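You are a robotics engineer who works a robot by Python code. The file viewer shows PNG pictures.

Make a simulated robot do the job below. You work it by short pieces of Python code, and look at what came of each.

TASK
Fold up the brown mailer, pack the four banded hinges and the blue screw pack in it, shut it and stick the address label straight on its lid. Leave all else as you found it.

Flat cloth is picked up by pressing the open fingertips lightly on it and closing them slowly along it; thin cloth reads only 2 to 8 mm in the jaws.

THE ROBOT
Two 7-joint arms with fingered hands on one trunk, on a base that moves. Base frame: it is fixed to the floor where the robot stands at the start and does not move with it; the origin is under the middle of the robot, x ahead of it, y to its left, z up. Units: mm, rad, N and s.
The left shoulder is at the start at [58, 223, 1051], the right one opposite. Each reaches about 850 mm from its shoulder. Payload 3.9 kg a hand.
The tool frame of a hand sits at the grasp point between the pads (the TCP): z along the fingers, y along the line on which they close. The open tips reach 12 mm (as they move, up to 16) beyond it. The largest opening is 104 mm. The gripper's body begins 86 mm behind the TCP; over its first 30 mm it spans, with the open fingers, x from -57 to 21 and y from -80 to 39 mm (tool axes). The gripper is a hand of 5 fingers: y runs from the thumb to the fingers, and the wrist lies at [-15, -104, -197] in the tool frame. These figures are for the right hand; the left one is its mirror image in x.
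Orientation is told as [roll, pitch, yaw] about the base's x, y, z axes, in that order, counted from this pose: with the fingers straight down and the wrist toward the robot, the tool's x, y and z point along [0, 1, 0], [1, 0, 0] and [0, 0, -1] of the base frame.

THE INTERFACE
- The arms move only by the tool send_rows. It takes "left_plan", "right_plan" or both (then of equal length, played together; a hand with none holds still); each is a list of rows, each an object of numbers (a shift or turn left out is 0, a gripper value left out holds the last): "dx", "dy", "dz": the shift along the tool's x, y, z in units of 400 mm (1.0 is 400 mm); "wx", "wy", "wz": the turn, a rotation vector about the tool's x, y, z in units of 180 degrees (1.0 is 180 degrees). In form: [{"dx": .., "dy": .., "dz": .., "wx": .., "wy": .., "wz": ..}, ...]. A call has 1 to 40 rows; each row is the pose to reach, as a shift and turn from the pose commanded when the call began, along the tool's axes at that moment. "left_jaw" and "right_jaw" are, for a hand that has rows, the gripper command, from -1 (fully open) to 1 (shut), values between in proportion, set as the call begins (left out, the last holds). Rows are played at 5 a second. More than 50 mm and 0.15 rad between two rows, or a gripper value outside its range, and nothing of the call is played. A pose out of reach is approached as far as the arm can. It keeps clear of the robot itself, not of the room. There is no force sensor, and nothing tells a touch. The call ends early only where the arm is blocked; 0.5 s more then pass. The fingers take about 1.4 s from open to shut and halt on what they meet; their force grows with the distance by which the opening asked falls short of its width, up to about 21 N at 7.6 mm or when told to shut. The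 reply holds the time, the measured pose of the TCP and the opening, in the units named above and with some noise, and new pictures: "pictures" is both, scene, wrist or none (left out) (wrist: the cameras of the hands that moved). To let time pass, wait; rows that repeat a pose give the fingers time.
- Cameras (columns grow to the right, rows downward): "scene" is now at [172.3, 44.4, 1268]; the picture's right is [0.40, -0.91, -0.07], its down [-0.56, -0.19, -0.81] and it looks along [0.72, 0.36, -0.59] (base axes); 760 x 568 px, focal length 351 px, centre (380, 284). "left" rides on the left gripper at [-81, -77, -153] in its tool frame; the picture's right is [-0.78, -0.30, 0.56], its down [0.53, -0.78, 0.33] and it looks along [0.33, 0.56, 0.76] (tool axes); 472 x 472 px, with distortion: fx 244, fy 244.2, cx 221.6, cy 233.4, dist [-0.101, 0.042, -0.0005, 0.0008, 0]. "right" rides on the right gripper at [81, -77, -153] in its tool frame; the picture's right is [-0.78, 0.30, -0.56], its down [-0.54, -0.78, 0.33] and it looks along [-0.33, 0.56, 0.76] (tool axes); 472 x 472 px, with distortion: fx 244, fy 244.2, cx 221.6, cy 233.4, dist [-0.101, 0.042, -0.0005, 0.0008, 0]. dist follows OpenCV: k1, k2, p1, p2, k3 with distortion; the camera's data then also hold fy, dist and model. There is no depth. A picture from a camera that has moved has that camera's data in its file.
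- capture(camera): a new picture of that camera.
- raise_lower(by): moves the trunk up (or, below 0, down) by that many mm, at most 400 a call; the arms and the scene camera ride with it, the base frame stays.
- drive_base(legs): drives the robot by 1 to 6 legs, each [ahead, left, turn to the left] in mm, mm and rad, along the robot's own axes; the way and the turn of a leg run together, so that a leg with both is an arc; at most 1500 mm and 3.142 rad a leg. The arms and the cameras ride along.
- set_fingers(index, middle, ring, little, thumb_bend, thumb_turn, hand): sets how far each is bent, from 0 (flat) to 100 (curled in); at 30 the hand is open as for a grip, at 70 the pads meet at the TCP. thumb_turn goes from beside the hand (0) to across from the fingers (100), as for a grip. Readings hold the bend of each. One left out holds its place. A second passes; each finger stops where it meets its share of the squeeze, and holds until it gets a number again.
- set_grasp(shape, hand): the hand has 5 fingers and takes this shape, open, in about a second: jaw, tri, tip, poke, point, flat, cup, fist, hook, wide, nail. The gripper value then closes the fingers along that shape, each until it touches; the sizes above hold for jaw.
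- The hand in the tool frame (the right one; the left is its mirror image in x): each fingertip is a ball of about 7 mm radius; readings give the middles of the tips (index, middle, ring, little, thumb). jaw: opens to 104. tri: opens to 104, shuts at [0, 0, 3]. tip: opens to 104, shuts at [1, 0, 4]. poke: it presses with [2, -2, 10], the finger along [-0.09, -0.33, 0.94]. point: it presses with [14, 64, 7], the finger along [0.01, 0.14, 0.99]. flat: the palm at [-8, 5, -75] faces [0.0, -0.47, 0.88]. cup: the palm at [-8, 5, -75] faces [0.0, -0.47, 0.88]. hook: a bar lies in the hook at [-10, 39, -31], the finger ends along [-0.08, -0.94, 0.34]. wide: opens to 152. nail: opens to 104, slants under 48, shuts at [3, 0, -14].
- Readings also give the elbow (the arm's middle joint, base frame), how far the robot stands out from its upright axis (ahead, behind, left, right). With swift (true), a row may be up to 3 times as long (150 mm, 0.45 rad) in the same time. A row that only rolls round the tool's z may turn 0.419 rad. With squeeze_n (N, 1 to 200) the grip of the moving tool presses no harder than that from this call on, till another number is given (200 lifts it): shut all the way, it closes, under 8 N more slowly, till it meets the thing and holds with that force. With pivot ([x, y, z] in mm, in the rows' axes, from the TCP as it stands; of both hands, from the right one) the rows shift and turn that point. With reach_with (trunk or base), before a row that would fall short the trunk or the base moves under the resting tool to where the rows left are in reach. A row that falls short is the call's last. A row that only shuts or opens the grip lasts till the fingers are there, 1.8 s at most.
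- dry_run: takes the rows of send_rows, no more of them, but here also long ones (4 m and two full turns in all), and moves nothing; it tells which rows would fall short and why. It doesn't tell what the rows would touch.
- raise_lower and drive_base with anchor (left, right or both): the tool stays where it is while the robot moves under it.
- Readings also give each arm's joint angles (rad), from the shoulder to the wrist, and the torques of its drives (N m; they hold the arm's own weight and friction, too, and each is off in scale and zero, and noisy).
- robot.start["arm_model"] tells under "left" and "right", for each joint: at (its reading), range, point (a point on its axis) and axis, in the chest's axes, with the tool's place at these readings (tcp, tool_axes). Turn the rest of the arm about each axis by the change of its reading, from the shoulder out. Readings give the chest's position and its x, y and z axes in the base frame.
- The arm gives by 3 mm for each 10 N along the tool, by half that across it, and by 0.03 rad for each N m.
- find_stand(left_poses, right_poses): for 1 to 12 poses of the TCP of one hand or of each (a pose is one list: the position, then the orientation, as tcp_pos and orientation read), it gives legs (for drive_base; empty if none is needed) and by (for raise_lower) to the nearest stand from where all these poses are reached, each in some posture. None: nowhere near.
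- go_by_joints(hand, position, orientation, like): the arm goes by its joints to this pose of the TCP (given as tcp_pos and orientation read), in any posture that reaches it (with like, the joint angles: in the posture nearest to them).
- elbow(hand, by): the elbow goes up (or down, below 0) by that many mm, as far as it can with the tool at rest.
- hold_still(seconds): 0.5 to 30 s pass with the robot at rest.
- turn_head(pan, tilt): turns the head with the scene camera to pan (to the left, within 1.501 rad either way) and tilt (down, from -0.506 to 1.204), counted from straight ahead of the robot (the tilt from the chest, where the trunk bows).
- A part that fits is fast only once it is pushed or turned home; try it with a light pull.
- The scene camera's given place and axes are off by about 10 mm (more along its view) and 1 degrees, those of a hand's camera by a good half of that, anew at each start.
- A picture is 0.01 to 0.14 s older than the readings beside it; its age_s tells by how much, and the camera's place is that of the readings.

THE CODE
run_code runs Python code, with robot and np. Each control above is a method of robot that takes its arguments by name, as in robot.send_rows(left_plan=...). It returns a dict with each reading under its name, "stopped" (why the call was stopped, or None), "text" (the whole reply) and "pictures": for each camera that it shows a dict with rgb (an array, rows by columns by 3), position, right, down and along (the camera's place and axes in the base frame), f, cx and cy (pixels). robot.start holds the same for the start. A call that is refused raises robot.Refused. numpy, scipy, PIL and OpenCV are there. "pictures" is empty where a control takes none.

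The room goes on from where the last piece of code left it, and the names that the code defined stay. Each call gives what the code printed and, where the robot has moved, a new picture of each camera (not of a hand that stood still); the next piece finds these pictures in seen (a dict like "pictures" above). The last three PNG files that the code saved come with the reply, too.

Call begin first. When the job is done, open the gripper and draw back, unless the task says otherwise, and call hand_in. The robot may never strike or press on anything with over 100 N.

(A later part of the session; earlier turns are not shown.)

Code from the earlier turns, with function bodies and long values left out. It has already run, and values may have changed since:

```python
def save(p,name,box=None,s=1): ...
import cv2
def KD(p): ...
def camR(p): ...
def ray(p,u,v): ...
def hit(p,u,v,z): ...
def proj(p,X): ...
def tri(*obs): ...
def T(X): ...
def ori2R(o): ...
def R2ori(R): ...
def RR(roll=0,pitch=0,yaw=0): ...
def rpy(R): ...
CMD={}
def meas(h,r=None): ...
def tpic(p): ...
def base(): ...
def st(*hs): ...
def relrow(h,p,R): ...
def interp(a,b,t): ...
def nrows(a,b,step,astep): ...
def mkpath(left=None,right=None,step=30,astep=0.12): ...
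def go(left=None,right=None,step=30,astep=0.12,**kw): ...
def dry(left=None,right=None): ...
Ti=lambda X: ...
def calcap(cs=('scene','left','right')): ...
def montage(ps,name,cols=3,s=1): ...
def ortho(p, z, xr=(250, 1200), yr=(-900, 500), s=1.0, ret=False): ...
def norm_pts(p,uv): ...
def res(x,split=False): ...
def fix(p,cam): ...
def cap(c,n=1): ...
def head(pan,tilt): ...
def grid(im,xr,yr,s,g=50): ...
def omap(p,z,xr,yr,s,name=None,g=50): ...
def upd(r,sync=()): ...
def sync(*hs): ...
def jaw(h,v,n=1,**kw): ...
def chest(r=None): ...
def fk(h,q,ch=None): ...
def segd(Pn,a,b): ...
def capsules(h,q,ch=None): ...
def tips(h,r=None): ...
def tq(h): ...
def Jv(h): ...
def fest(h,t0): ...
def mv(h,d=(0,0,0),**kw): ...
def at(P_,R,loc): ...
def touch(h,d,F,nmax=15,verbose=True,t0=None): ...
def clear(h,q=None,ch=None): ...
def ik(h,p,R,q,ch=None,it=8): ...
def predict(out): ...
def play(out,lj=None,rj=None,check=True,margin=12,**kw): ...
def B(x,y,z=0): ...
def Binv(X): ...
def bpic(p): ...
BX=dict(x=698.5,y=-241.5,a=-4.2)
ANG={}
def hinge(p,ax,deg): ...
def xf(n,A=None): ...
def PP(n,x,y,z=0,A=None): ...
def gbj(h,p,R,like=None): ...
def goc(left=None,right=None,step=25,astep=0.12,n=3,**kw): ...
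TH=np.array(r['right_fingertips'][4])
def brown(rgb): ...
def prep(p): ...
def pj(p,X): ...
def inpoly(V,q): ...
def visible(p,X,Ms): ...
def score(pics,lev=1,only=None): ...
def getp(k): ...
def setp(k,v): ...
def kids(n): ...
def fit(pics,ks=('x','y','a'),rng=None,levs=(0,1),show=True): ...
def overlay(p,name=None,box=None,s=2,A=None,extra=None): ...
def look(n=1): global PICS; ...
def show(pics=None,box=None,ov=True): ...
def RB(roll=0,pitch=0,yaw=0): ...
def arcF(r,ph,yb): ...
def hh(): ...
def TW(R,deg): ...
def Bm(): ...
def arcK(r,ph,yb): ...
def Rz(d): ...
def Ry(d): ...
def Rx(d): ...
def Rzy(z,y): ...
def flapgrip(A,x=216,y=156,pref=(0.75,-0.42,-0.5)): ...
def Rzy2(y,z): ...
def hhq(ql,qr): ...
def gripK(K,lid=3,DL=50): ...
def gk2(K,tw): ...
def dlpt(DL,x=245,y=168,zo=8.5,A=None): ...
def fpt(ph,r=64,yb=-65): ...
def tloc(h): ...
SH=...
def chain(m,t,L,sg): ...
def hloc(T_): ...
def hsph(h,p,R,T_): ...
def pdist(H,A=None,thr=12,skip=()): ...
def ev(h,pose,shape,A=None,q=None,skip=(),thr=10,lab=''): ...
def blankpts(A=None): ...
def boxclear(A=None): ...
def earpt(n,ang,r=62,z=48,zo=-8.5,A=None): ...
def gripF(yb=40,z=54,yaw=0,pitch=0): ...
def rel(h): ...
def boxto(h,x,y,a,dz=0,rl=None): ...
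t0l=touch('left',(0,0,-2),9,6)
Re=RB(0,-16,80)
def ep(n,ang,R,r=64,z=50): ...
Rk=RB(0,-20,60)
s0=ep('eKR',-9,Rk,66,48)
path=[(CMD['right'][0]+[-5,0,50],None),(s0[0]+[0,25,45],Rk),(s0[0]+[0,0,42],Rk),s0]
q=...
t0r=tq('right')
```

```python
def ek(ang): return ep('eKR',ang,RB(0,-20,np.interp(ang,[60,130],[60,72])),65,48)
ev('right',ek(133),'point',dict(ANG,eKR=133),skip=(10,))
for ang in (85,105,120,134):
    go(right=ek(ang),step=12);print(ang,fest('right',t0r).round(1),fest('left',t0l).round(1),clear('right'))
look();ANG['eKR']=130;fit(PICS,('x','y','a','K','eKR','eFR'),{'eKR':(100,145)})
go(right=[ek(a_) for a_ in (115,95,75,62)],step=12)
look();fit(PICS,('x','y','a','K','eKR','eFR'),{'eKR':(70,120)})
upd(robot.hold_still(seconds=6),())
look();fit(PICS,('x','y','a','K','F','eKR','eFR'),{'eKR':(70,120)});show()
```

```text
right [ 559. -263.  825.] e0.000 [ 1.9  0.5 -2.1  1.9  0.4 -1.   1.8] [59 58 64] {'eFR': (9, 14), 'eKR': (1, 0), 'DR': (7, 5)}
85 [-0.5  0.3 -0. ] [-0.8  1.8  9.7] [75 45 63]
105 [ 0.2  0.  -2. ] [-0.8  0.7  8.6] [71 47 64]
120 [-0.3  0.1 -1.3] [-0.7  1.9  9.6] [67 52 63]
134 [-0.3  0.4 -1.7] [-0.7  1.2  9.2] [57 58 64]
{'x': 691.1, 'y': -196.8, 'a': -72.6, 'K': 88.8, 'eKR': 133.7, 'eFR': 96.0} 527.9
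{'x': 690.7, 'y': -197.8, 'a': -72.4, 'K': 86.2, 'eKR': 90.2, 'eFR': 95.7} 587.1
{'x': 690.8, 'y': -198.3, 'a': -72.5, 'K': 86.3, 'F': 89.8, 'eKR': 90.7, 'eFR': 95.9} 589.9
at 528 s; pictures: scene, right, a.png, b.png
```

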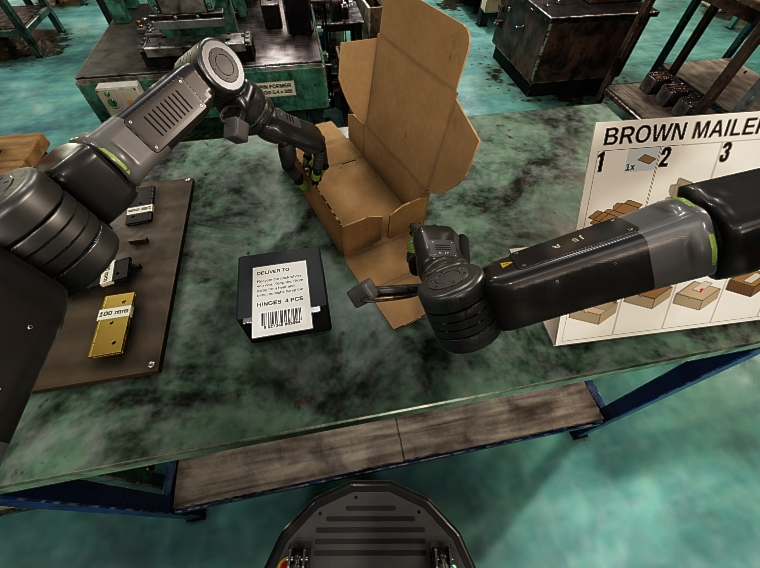

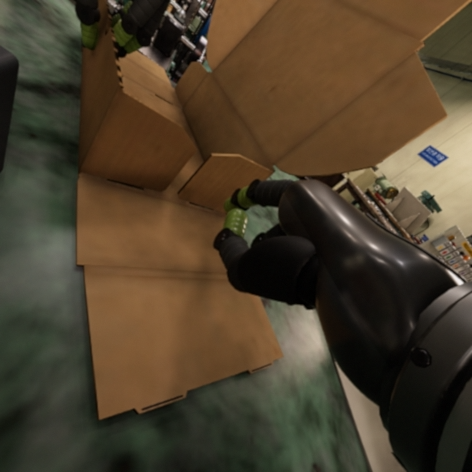

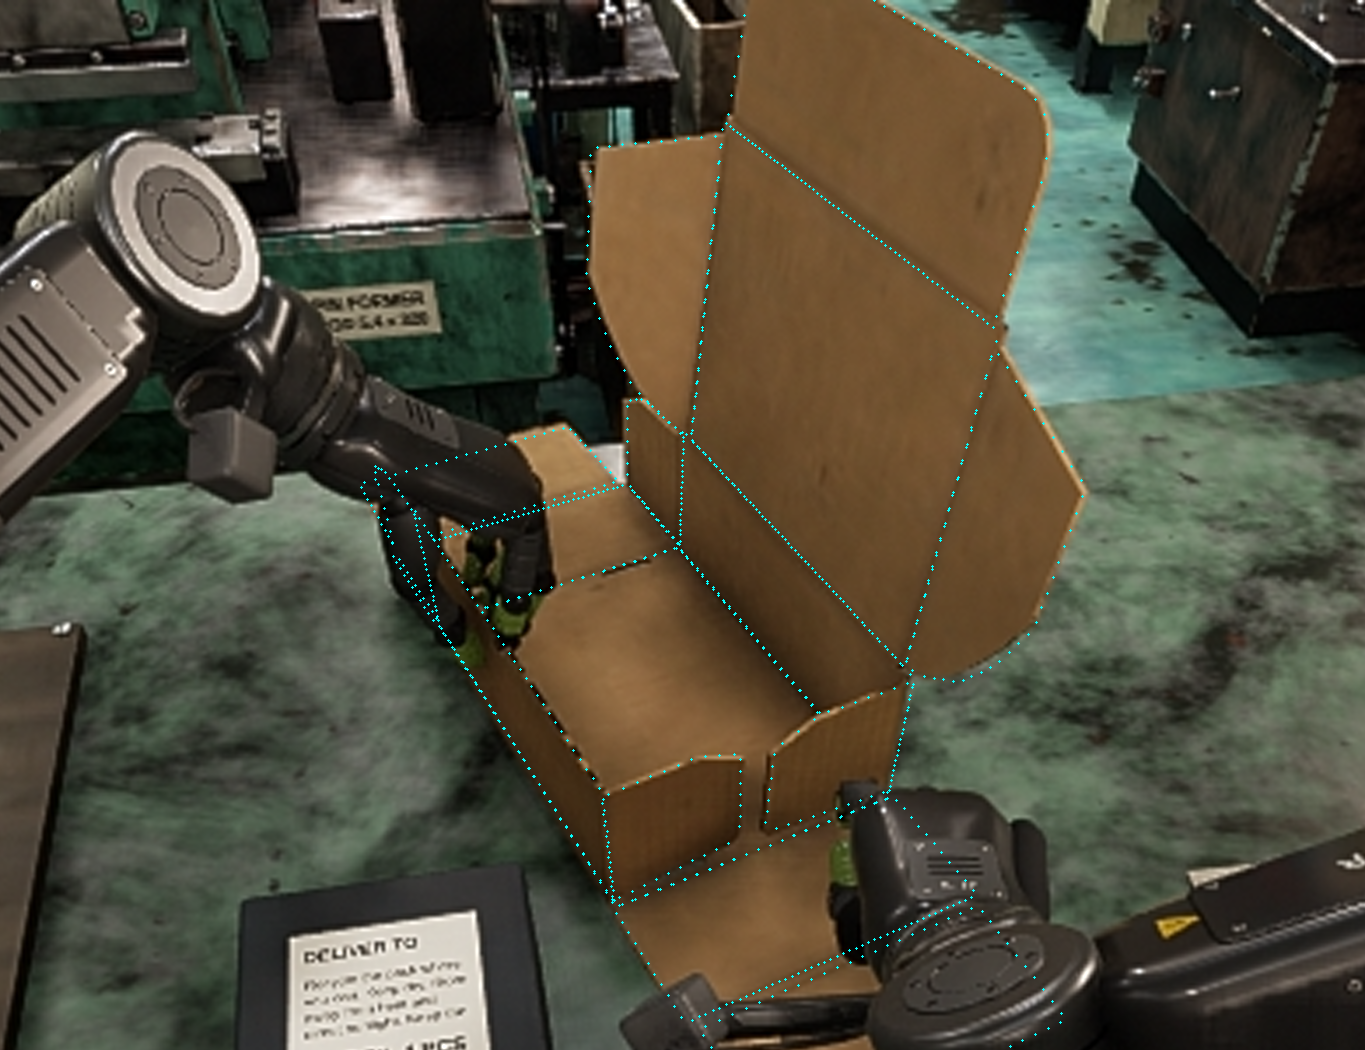

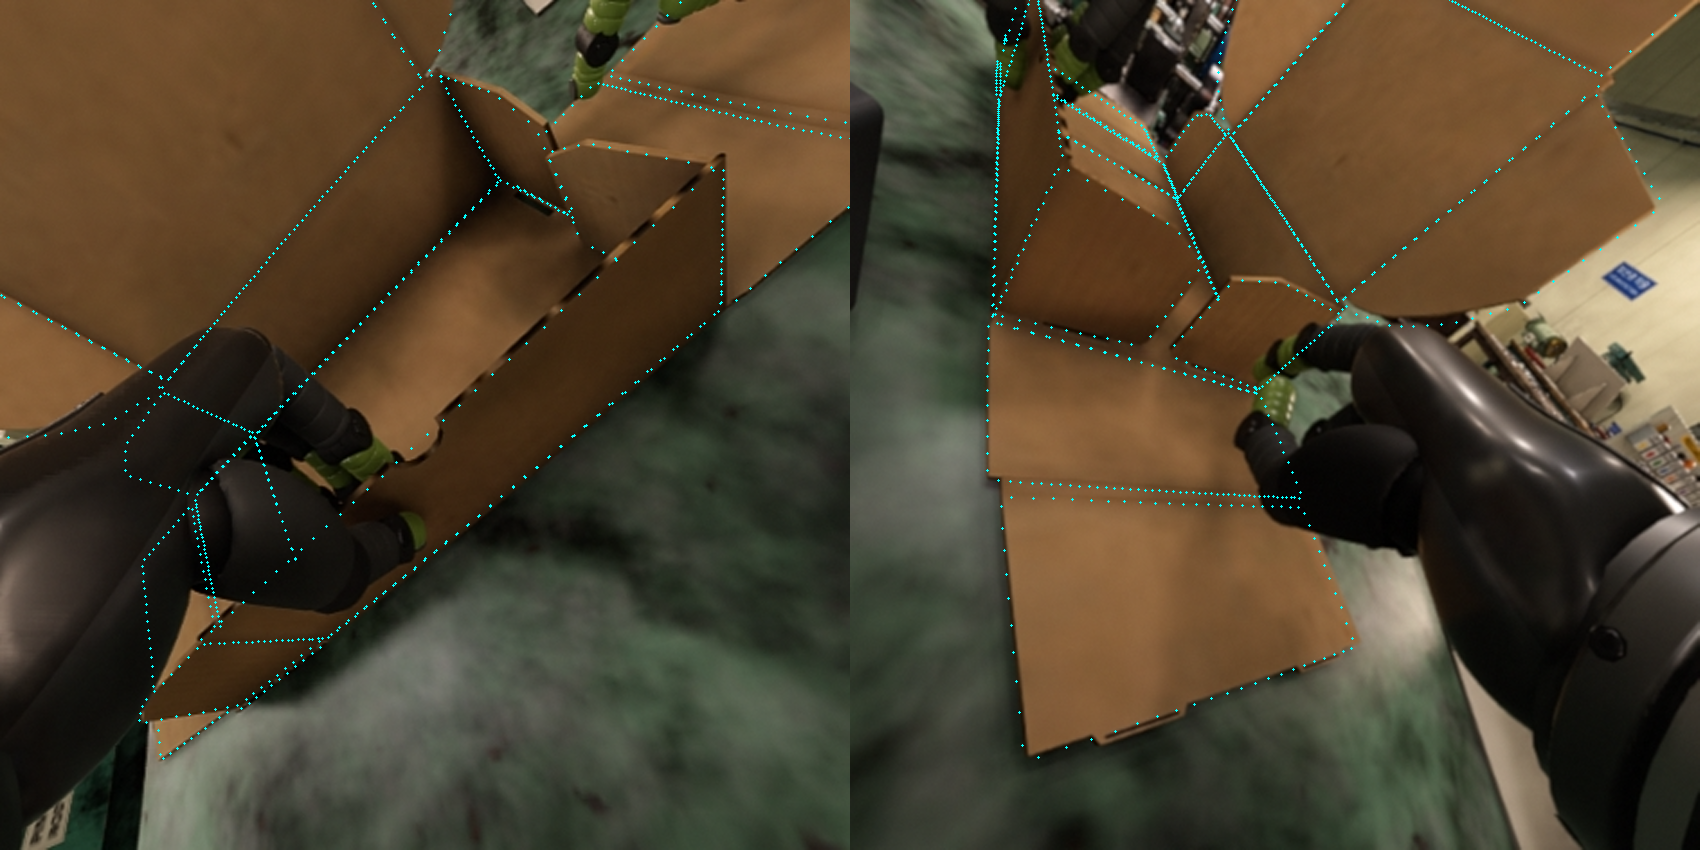

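```python
goc(right=[(CMD['right'][0]+[-15,0,45],None),(B(0,-270,90),RB(0,0,88))],n=4)
upd(robot.set_grasp(shape='nail',hand='right'),('right',))
jaw('right',0.3,3)
upd(robot.set_fingers(index=95,hand='right'),('right',))
SH['scoop']=tloc('right');print(SH['scoop'].round(1),TH)
THr=SH['scoop'][4]
Rs=RB(0,0,90)
s0=at(B(0,-305,30),Rs,THr)
q=ev('right',s0,'scoop');q=ev('right',at(B(0,-283,9),Rs,THr),'scoop',q=q);q=ev('right',at(B(0,-270,40),RB(0,-22,90),THr),'scoop',q=q)
st('right')
```

```text
[[  6.4   5.7 -23.5]
 [ -9.   -4.  -47.1]
 [-25.1  -7.  -54.8]
 [-36.8  -7.3 -61.8]
 [  0.8 -26.5 -14.9]] [  2.5 -25.4 -15.7]
 right [ 425. -283.  814.] e0.000 [ 2.   0.7 -2.1  2.2  0.8 -0.9  1.3] [ 83 119  58] {}
 right [ 446. -276.  793.] e0.000 [ 1.9  0.7 -2.1  2.1  0.8 -0.8  1.3] [73 96 37] {'IR': (0, 14), 'table': (2, 14)}
 right [ 462. -271.  835.] e0.000 [ 1.8  0.8 -2.   2.3  0.2 -0.9  1.6] [ 80 117  72] {}
right: p=[ 432.5 -280.4  887.6] rpy=[ 0.  -0.1 15.4] err=[0. 0. 0.] rot=[0. 0. 0.] w=17.8 elbow=[ 204. -580. 1177.]
    q [2.173, 0.754, -2.063, 2.22, 1.11, -0.913, 1.21] bend [79.0, 93.0, 95.0, 96.0, 46.0, 100.0]
  t 534.8 base (array([ 10.801, -98.08 ]), -0.19499999999999995) chest [  22. -102. 1079.] [-197.0, 194.0]
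at 535 s; pictures: scene, right
```

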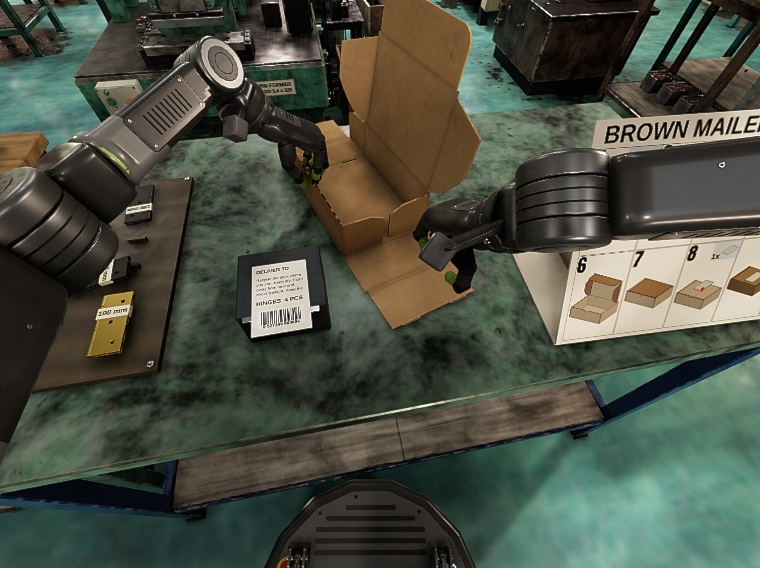

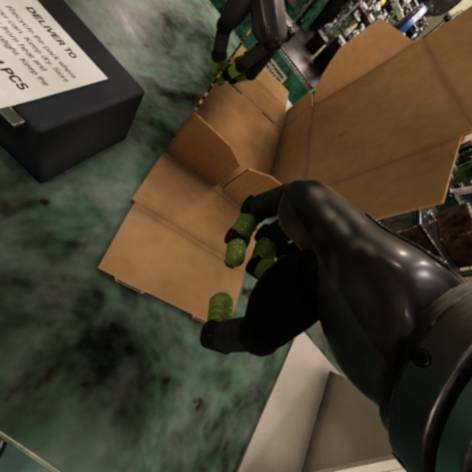

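```python
upd(robot.set_fingers(index=100,hand='right'),('right',))
upd(robot.hold_still(seconds=0.5),())
SH['scoop']=tloc('right');print(SH['scoop'].round(1));THr=SH['scoop'][4]
goc(right=[at(B(0,-303,50),Rs,THr),at(B(0,-303,15),Rs,THr)])
t0r=touch('right',(0,0,-1.5),2.6,9)
print(Binv(tips('right')[4]))
look();fit(PICS,('x','y','a'))
p=PICS[2];u=pj(p,B(0,-290,0)[None])[0].astype(int)
overlay(p,'a.png',(max(0,u[0]-110),max(0,u[1]-110),u[0]+110,u[1]+90),5,extra=[tips('right')[4]])
```

```text
[[  4.1 -11.4 -50.4]
 [ -9.   -4.  -47.1]
 [-25.1  -7.  -54.8]
 [-36.8  -7.3 -61.8]
 [  0.8 -26.5 -14.9]]
  [ 427.388 -282.315  797.044] [853.8 843.3 851.  858.  811.1] [-0.9 -1.1  1.5]
  [ 427.388 -282.315  795.544] [851.5 841.  848.7 855.7 808.8] [-0.8 -0.4  1.3]
  [ 427.388 -282.315  794.044] [851.7 841.2 848.9 855.8 808.9] [-1.1 -1.1  1.9]
  [ 427.388 -282.315  792.544] [850.8 840.3 848.  854.9 808. ] [-1.  -1.3  3.9]
[  -0.688 -301.976    9.604]
{'x': 690.0, 'y': -198.6, 'a': -73.2} 543.4
at 541 s; pictures: scene, right, a.png
```

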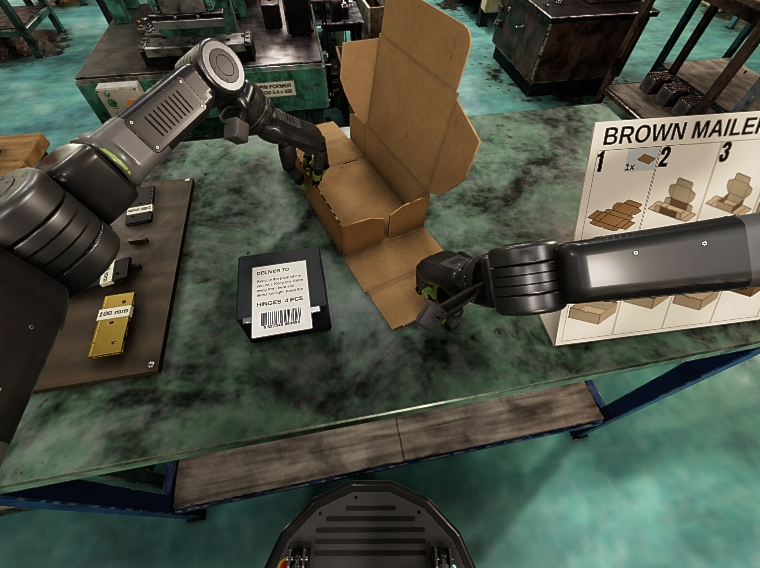

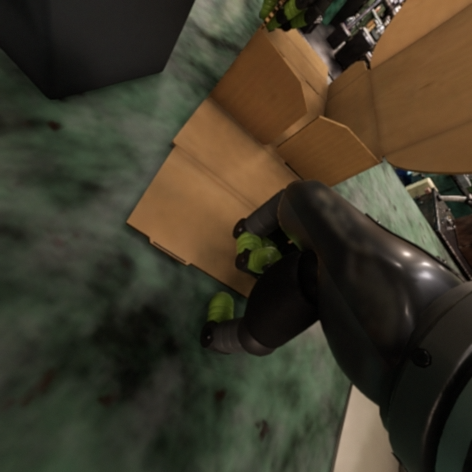

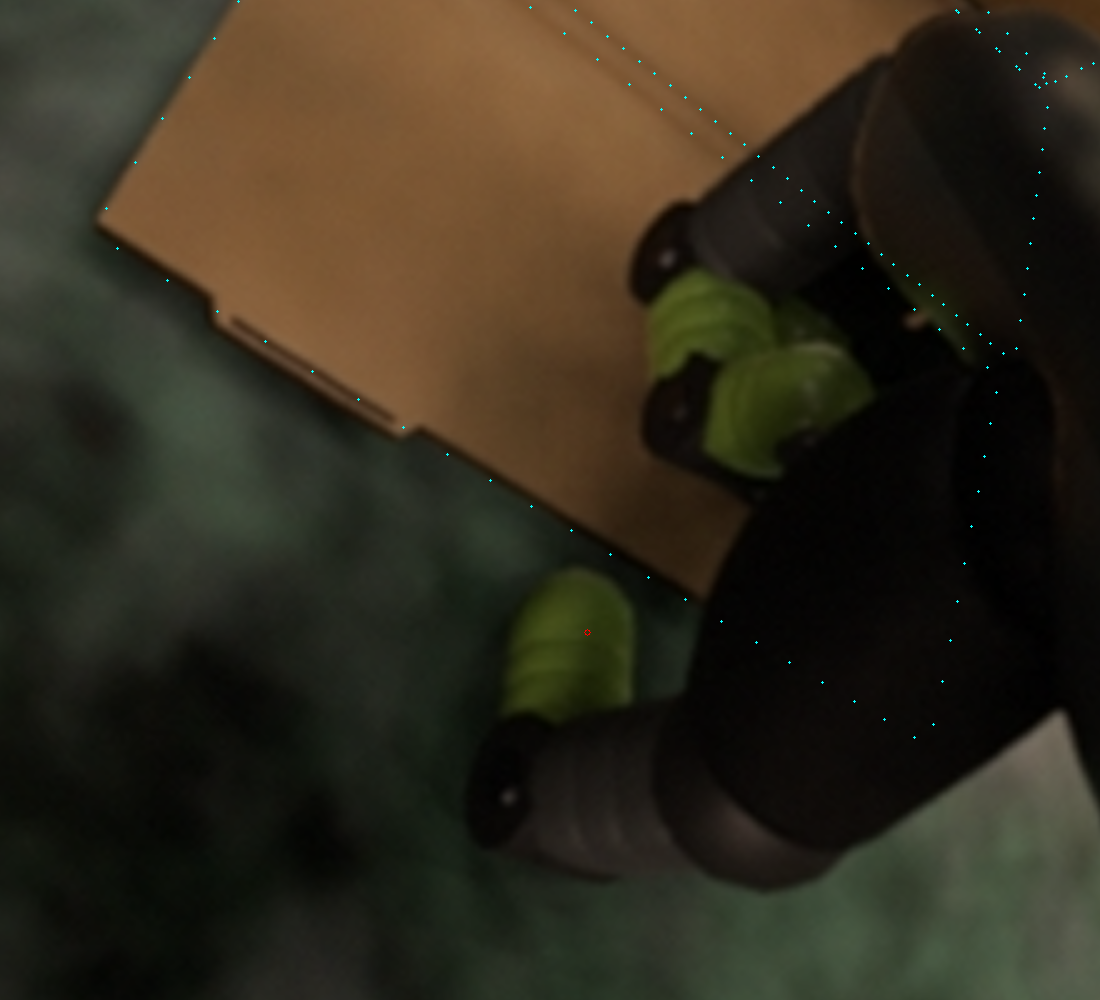

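```python
uy=Rz(BX['a'])@np.array([0,1.,0]);ux=Rz(BX['a'])@np.array([1.,0,0])
def crop(name='a.png',pt=None,cam=2,w=100,s=4,ov=True):
    p=PICS[cam];u=pj(p,np.array(pt)[None])[0].astype(int);b=(max(0,u[0]-w),max(0,u[1]-w),u[0]+w,u[1]+w)
    if ov: return overlay(p,name,b,s)
    im=cv2.resize(p['rgb'][b[1]:b[3],b[0]:b[2]],None,fx=s,fy=s,interpolation=cv2.INTER_CUBIC)
    if name: save(im,name)
    return im
for d in (6,4,3,3,3,2):
    mv('right',uy*d,check=False);print(Binv(tips('right')[4]).round(1),(Rz(-BX['a'])@fest('right',t0r)).round(1),(Rz(-BX['a'])@fest('left',t0l)).round(1))
look();fit(PICS,('x','y','a'));crop('a.png',tips('right')[4],w=120);
```

```text
[   3.3 -294.1    9.1] [ 0.5 -2.1  3.3] [0.3 2.9 9.3]
[   3.  -291.9    8.4] [ 0.5 -2.7  3.7] [0.8 4.2 9.2]
[   3.6 -290.6    9.8] [ 1.4 -5.4  4.3] [ 0.4  4.7 10.3]
[   3.2 -289.4    9.2] [  1.8 -10.    7.4] [1.2 6.1 8.8]
[   4.5 -287.6    8.5] [  2.2 -11.7   8. ] [-0.8  5.8  8.7]
[   3.4 -287.2   10.1] [  2.4 -12.8   8.7] [-0.9  5.7  8.7]
{'x': 690.9, 'y': -197.2, 'a': -73.0} 516.4
at 545 s; pictures: scene, right, a.png
```

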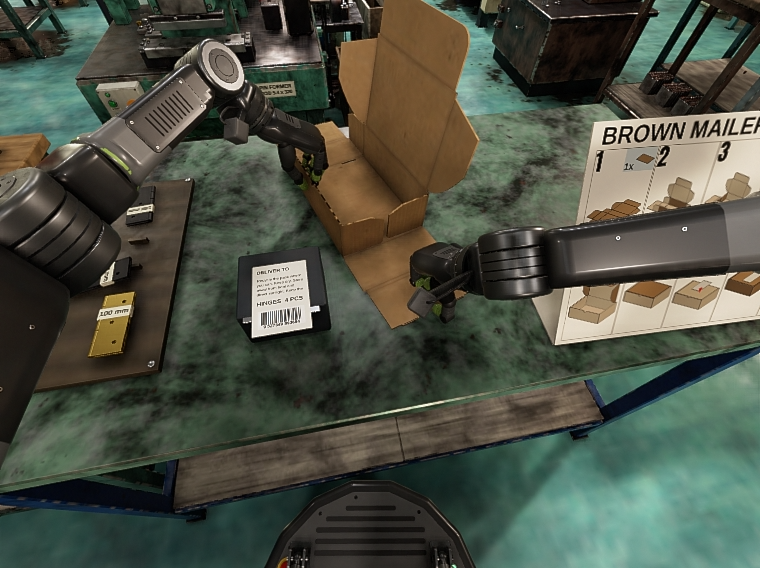

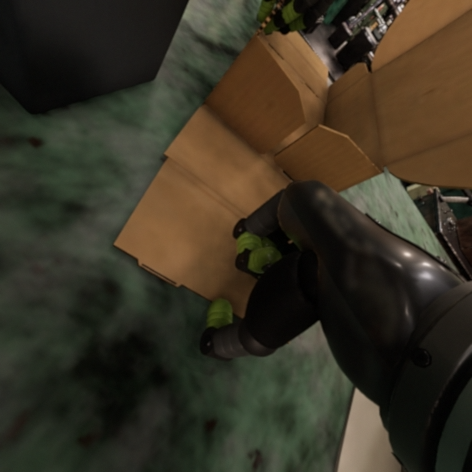

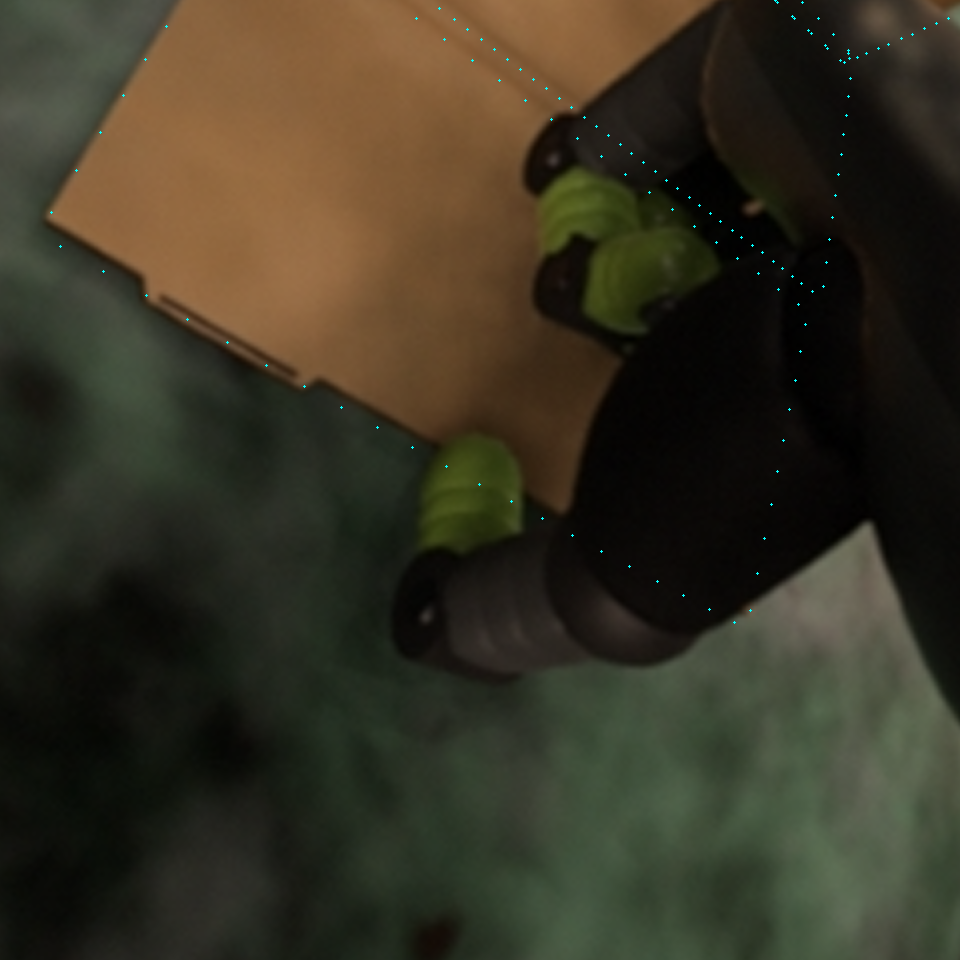

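```python
c0=Binv(CMD['right'][0]+CMD['right'][1]@THr);print(c0)
def thp(dy,z,pt): return at(B(c0[0],c0[1]+dy,z),RB(0,pt,90),THr)
for w in [(-1,12,-4),(-1,18,-9),(0,26,-14),(3,36,-18)]:
    go(right=thp(*w),step=8,astep=0.06,check=False);print(Binv(tips('right')[4]).round(1),(Rz(-BX['a'])@fest('right',t0r)).round(1),(Rz(-BX['a'])@fest('left',t0l)).round(1))
look();ANG.update(SR=2,TR=5,IR=5);fit(PICS,('x','y','a','SR','IR'),{'SR':(0,15),'IR':(-5,25)});show();crop('c.png',tips('right')[4],w=120);
```

```text
[   3.701 -282.373    9.   ]
[   3.5 -290.     8.9] [ 0.7 -5.2 -0.4] [-1.7  3.7  9.5]
[   2.6 -290.3   14.4] [ 1.  -6.7 -0.4] [-2.   4.4  9.2]
[   3.6 -289.6   21.1] [ 1.  -5.7 -1.1] [-1.7  5.1  9.3]
[   3.8 -286.    30.4] [ 0.5 -5.8  0.4] [-1.4  4.6  9.3]
{'x': 691.3, 'y': -197.4, 'a': -72.8, 'SR': 1.2, 'IR': 10.8} 561.3
at 548 s; pictures: scene, right, a.png, b.png, c.png
```

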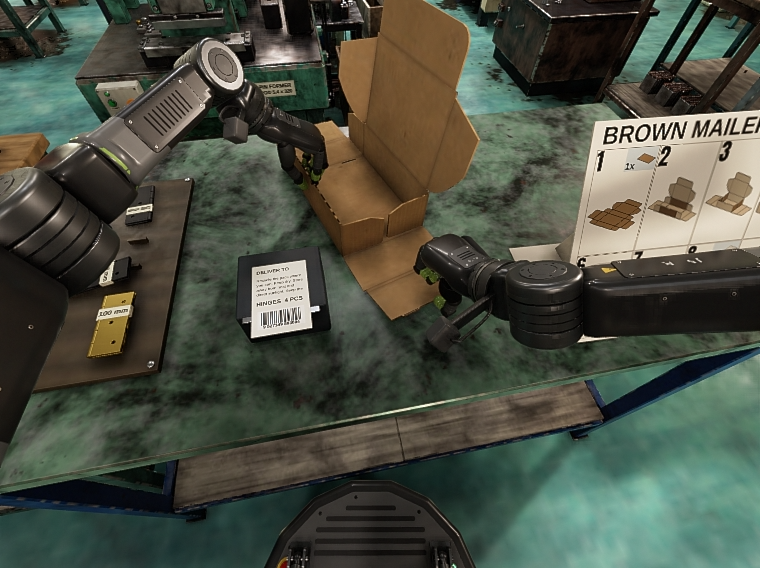

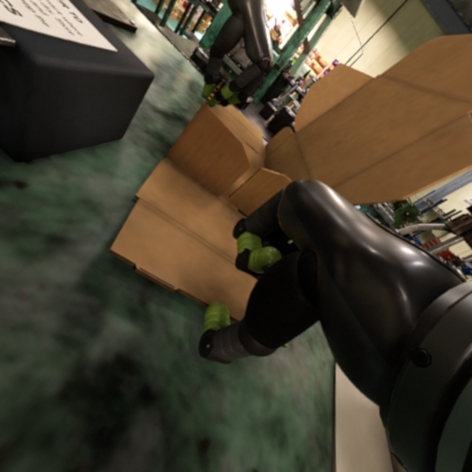

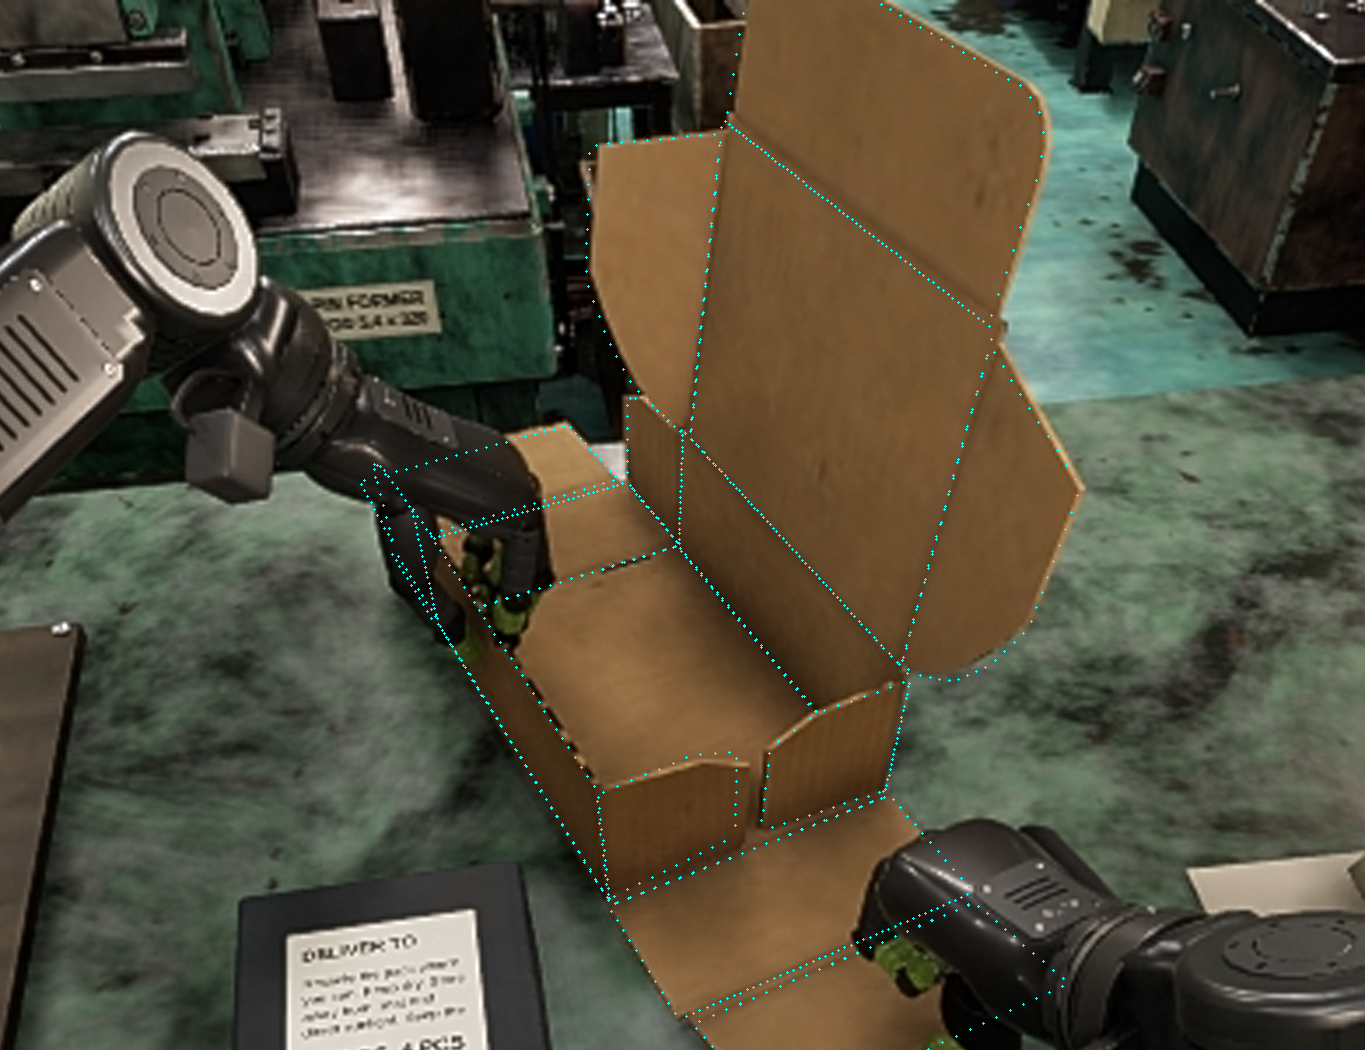

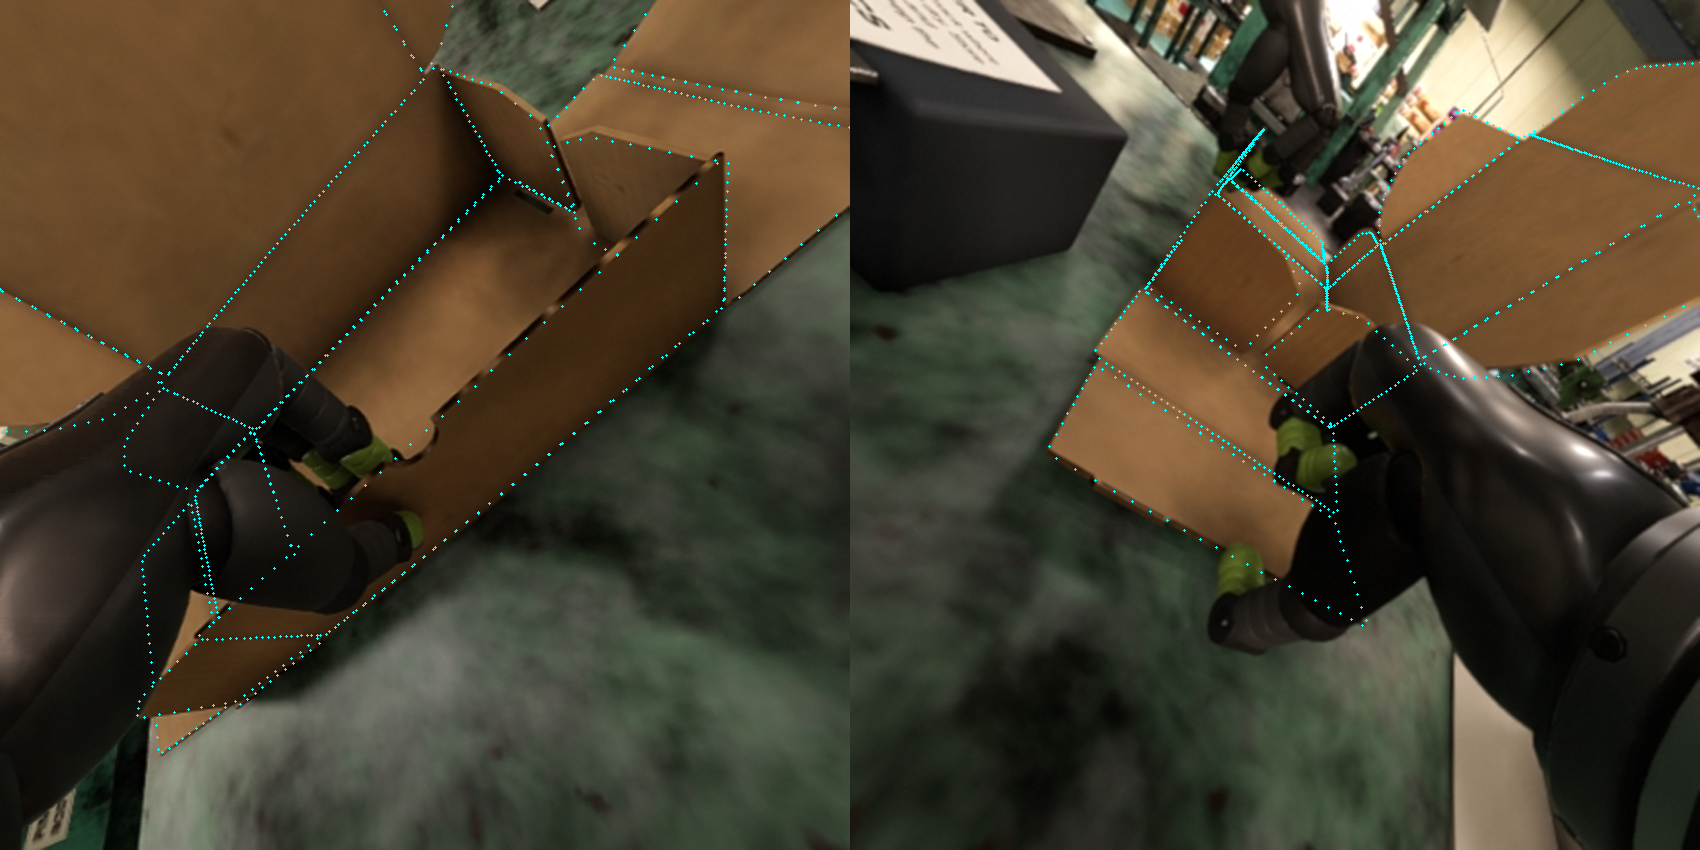

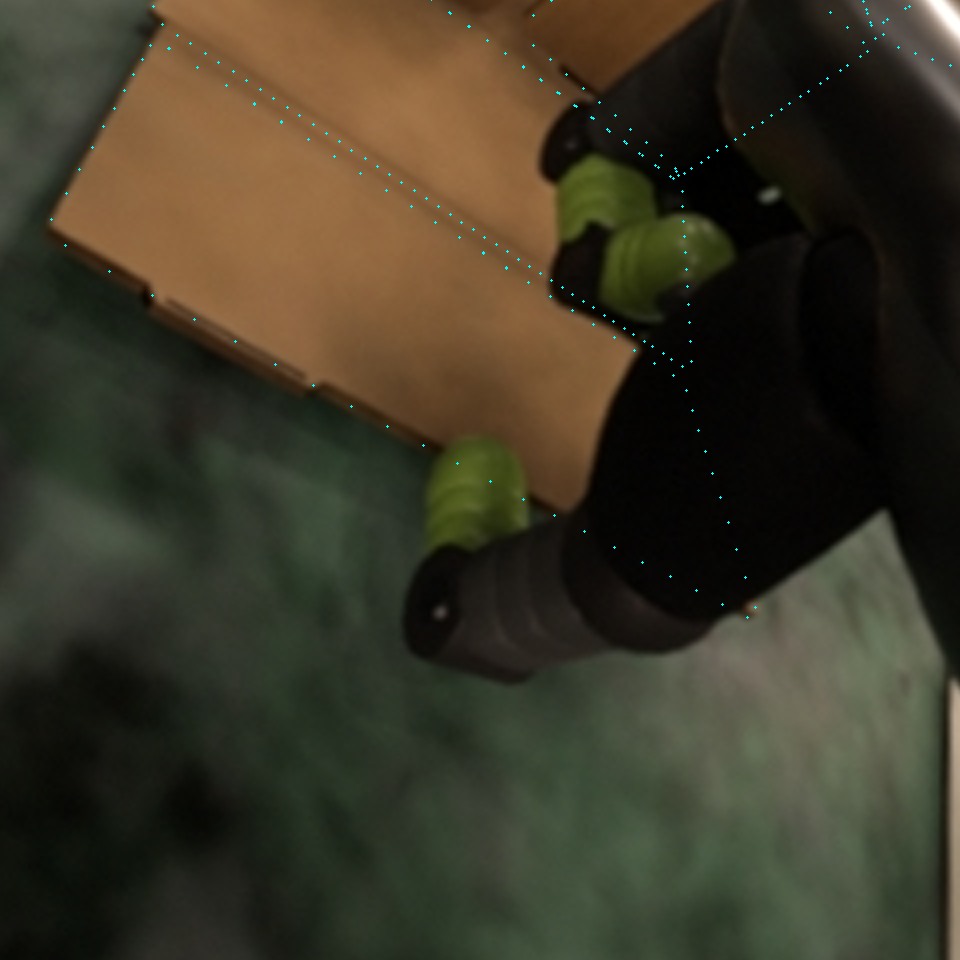

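```python
def thI(th_,pt,pre=4,tan=5):
    t=np.radians(th_);d=np.radians(pt+18);e=np.array([-206.5-78*np.cos(t),1.5+78*np.sin(t)])
    o=np.array([-5*np.cos(d)+6.5*np.sin(d),5*np.sin(d)+6.5*np.cos(d)])
    c=e+o+pre*np.array([np.cos(t),-np.sin(t)])+tan*np.array([np.sin(t),np.cos(t)])
    return at(B(3.7,c[0],c[1]),RB(0,pt,90),THr)
print(Binv(thI(17,-18)[0]+thI(17,-18)[1]@THr))
q=ev('right',thI(90,15),'scoop',dict(ANG,TR=45,IR=45))
for th_,pt in [(28,-16),(40,-11),(52,-5),(64,1),(76,8),(88,14)]:
    go(right=thI(th_,pt),step=8,astep=0.06);print(th_,Binv(tips('right')[4]).round(1),(Rz(-BX['a'])@fest('right',t0r)).round(1),(Rz(-BX['a'])@fest('left',t0l)).round(1))
look();ANG.update(SR=1,TR=40,IR=40);fit(PICS,('x','y','a','SR','IR','TR','eFR'),{'IR':(-40,60),'SR':(0,15)});show();
```

```text
[   3.7   -280.805   34.417]
 right [ 520. -255.  861.] e0.000 [ 2.1  0.4 -2.1  1.6  1.7 -0.9  0.7] [ 68 118 102] {'IR': (-4, 14)}
28 [   2.6 -284.    42.7] [ 0.8 -7.6  1.6] [-1.2  5.3  8.9]
40 [   2.8 -273.    55. ] [  1.1 -10.7   5.4] [-1.4  6.   9.2]
52 [   3.3 -260.6   67.1] [  1.5 -12.    8.8] [-1.   6.4  8.7]
64 [   3.1 -246.1   77.1] [  1.3 -10.9  10.2] [0.1 6.2 7.5]
76 [   1.4 -227.9   84.4] [ 0.6 -5.9  7.2] [-0.2  5.6  7.7]
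88 [   3.8 -211.5   86.6] [ 1.3 -2.8  4.3] [-0.5  4.7  8.5]
{'x': 693.0, 'y': -197.1, 'a': -72.9, 'SR': -5.0, 'IR': 50.8, 'TR': 43.3, 'eFR': 91.4} 498.6
at 553 s; pictures: scene, right, a.png, b.png
```

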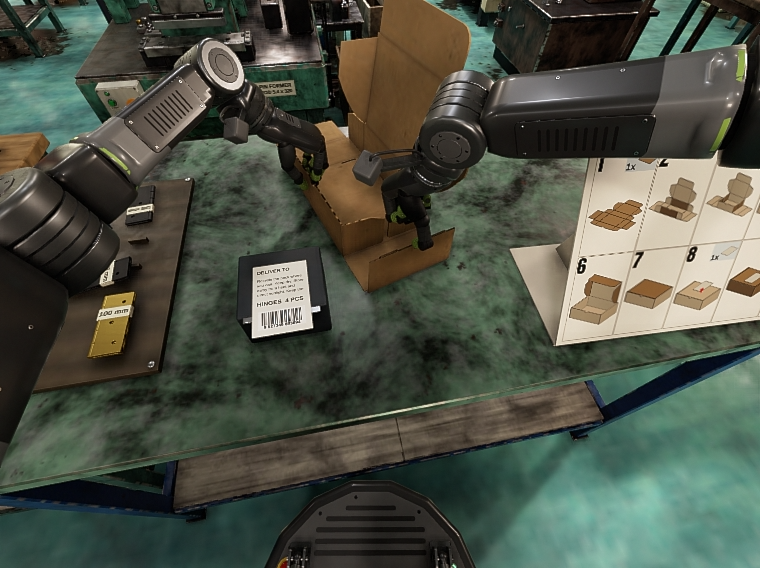

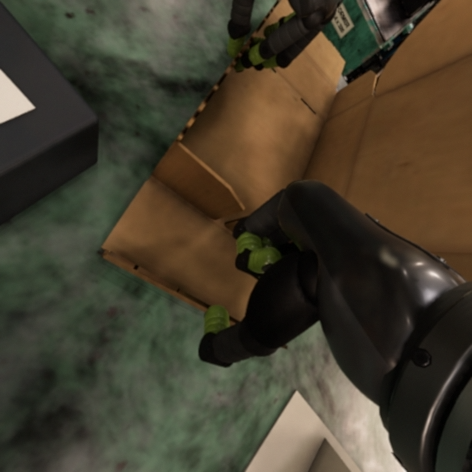

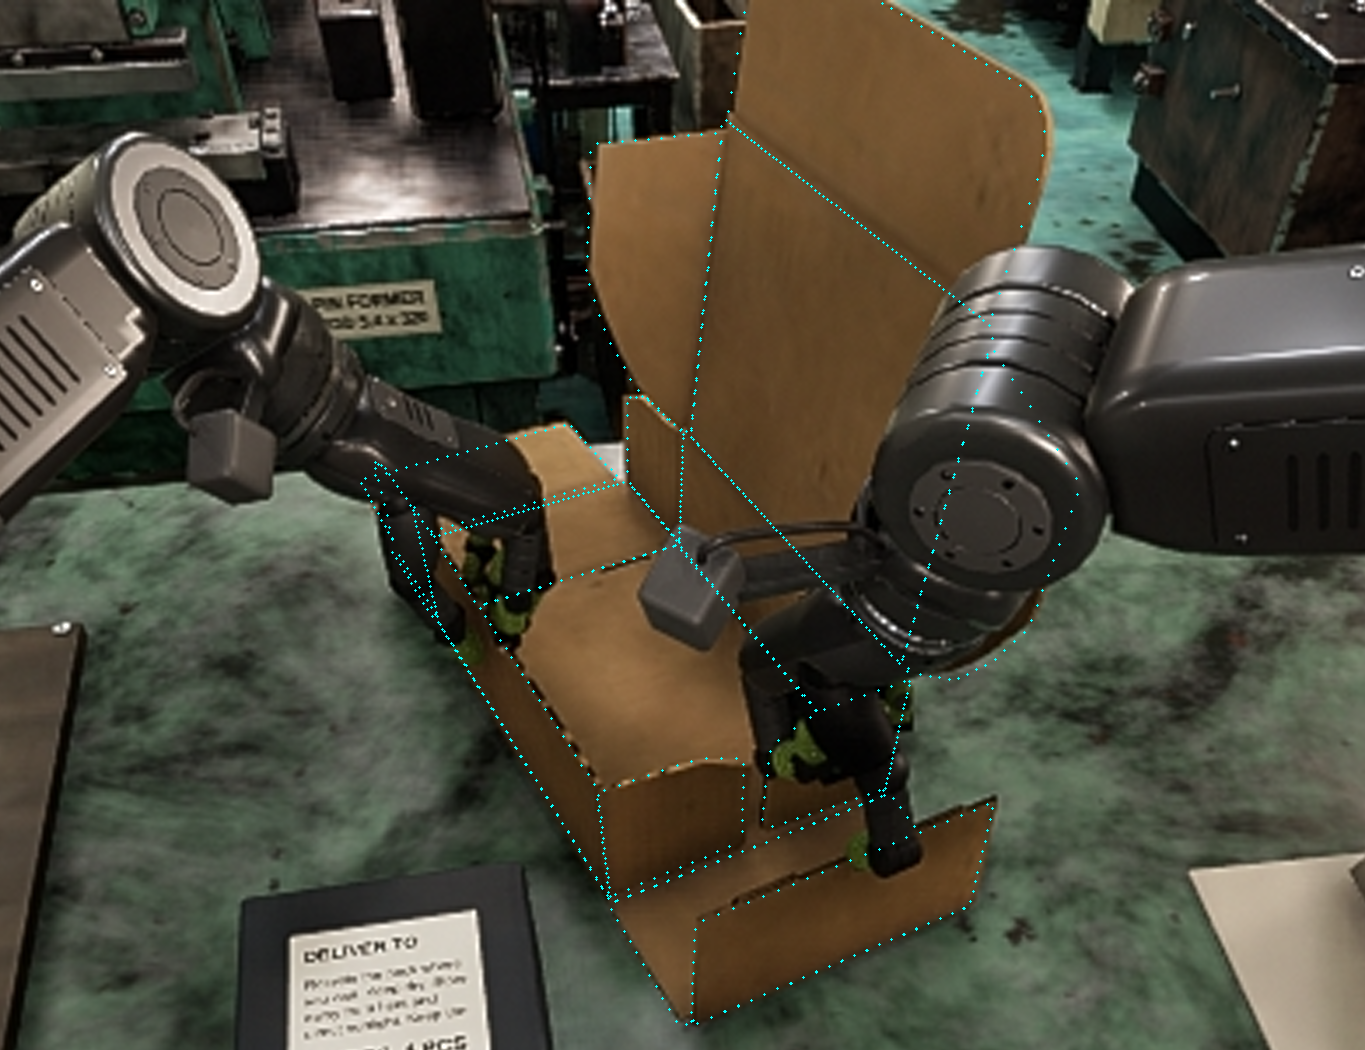

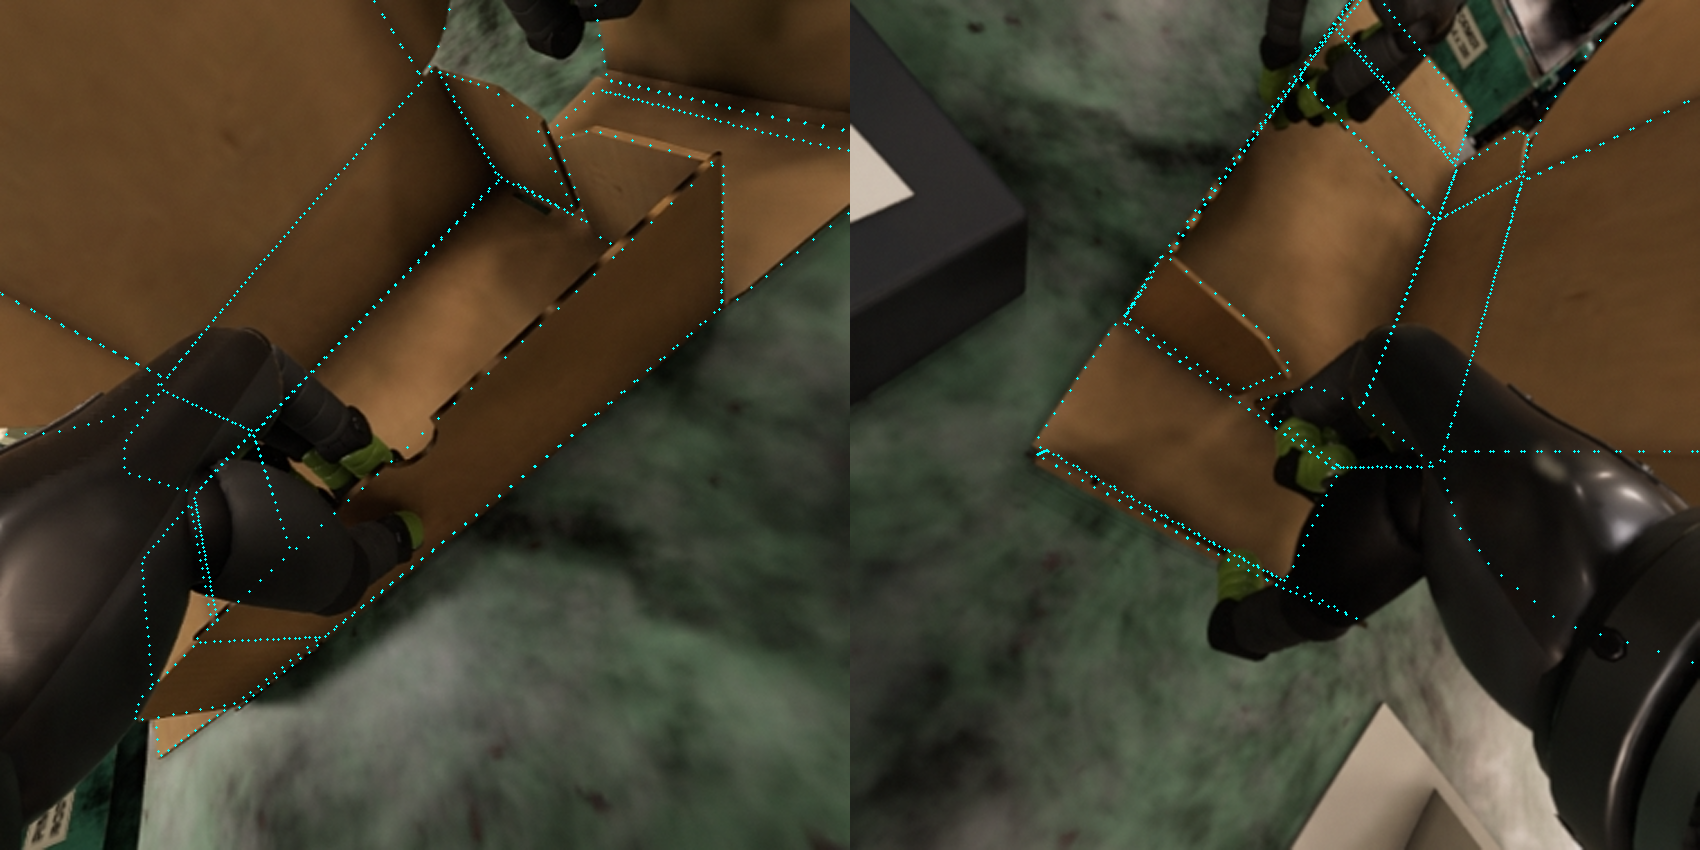

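```python
ANG.update(SR=0,TR=5,IR=84);fit(PICS,('x','y','a','TR','IR'))
go(right=[thI(78,10,0,0),thI(65,5,-3,0),thI(55,0,-8,-3)],step=8,astep=0.06)
mv('right',-uy*15+np.array([0,0,25]))
look();fit(PICS,('x','y','a','TR','IR'),{'IR':(30,85)})
mv('right',(0,0,35))
upd(robot.set_grasp(shape='jaw',hand='right'),('right',))
look();fit(PICS,('x','y','a','TR','IR','SR'),{'IR':(30,85)});show()
```

```text
{'x': 691.9, 'y': -197.4, 'a': -72.7, 'TR': 5.8, 'IR': 83.3} 505.8
{'x': 690.1, 'y': -198.9, 'a': -72.7, 'TR': 11.7, 'IR': 38.8} 561.2
{'x': 690.7, 'y': -198.1, 'a': -72.9, 'TR': 10.7, 'IR': 38.9, 'SR': 0.7} 569.7
at 559 s; pictures: scene, right, a.png, b.png
```

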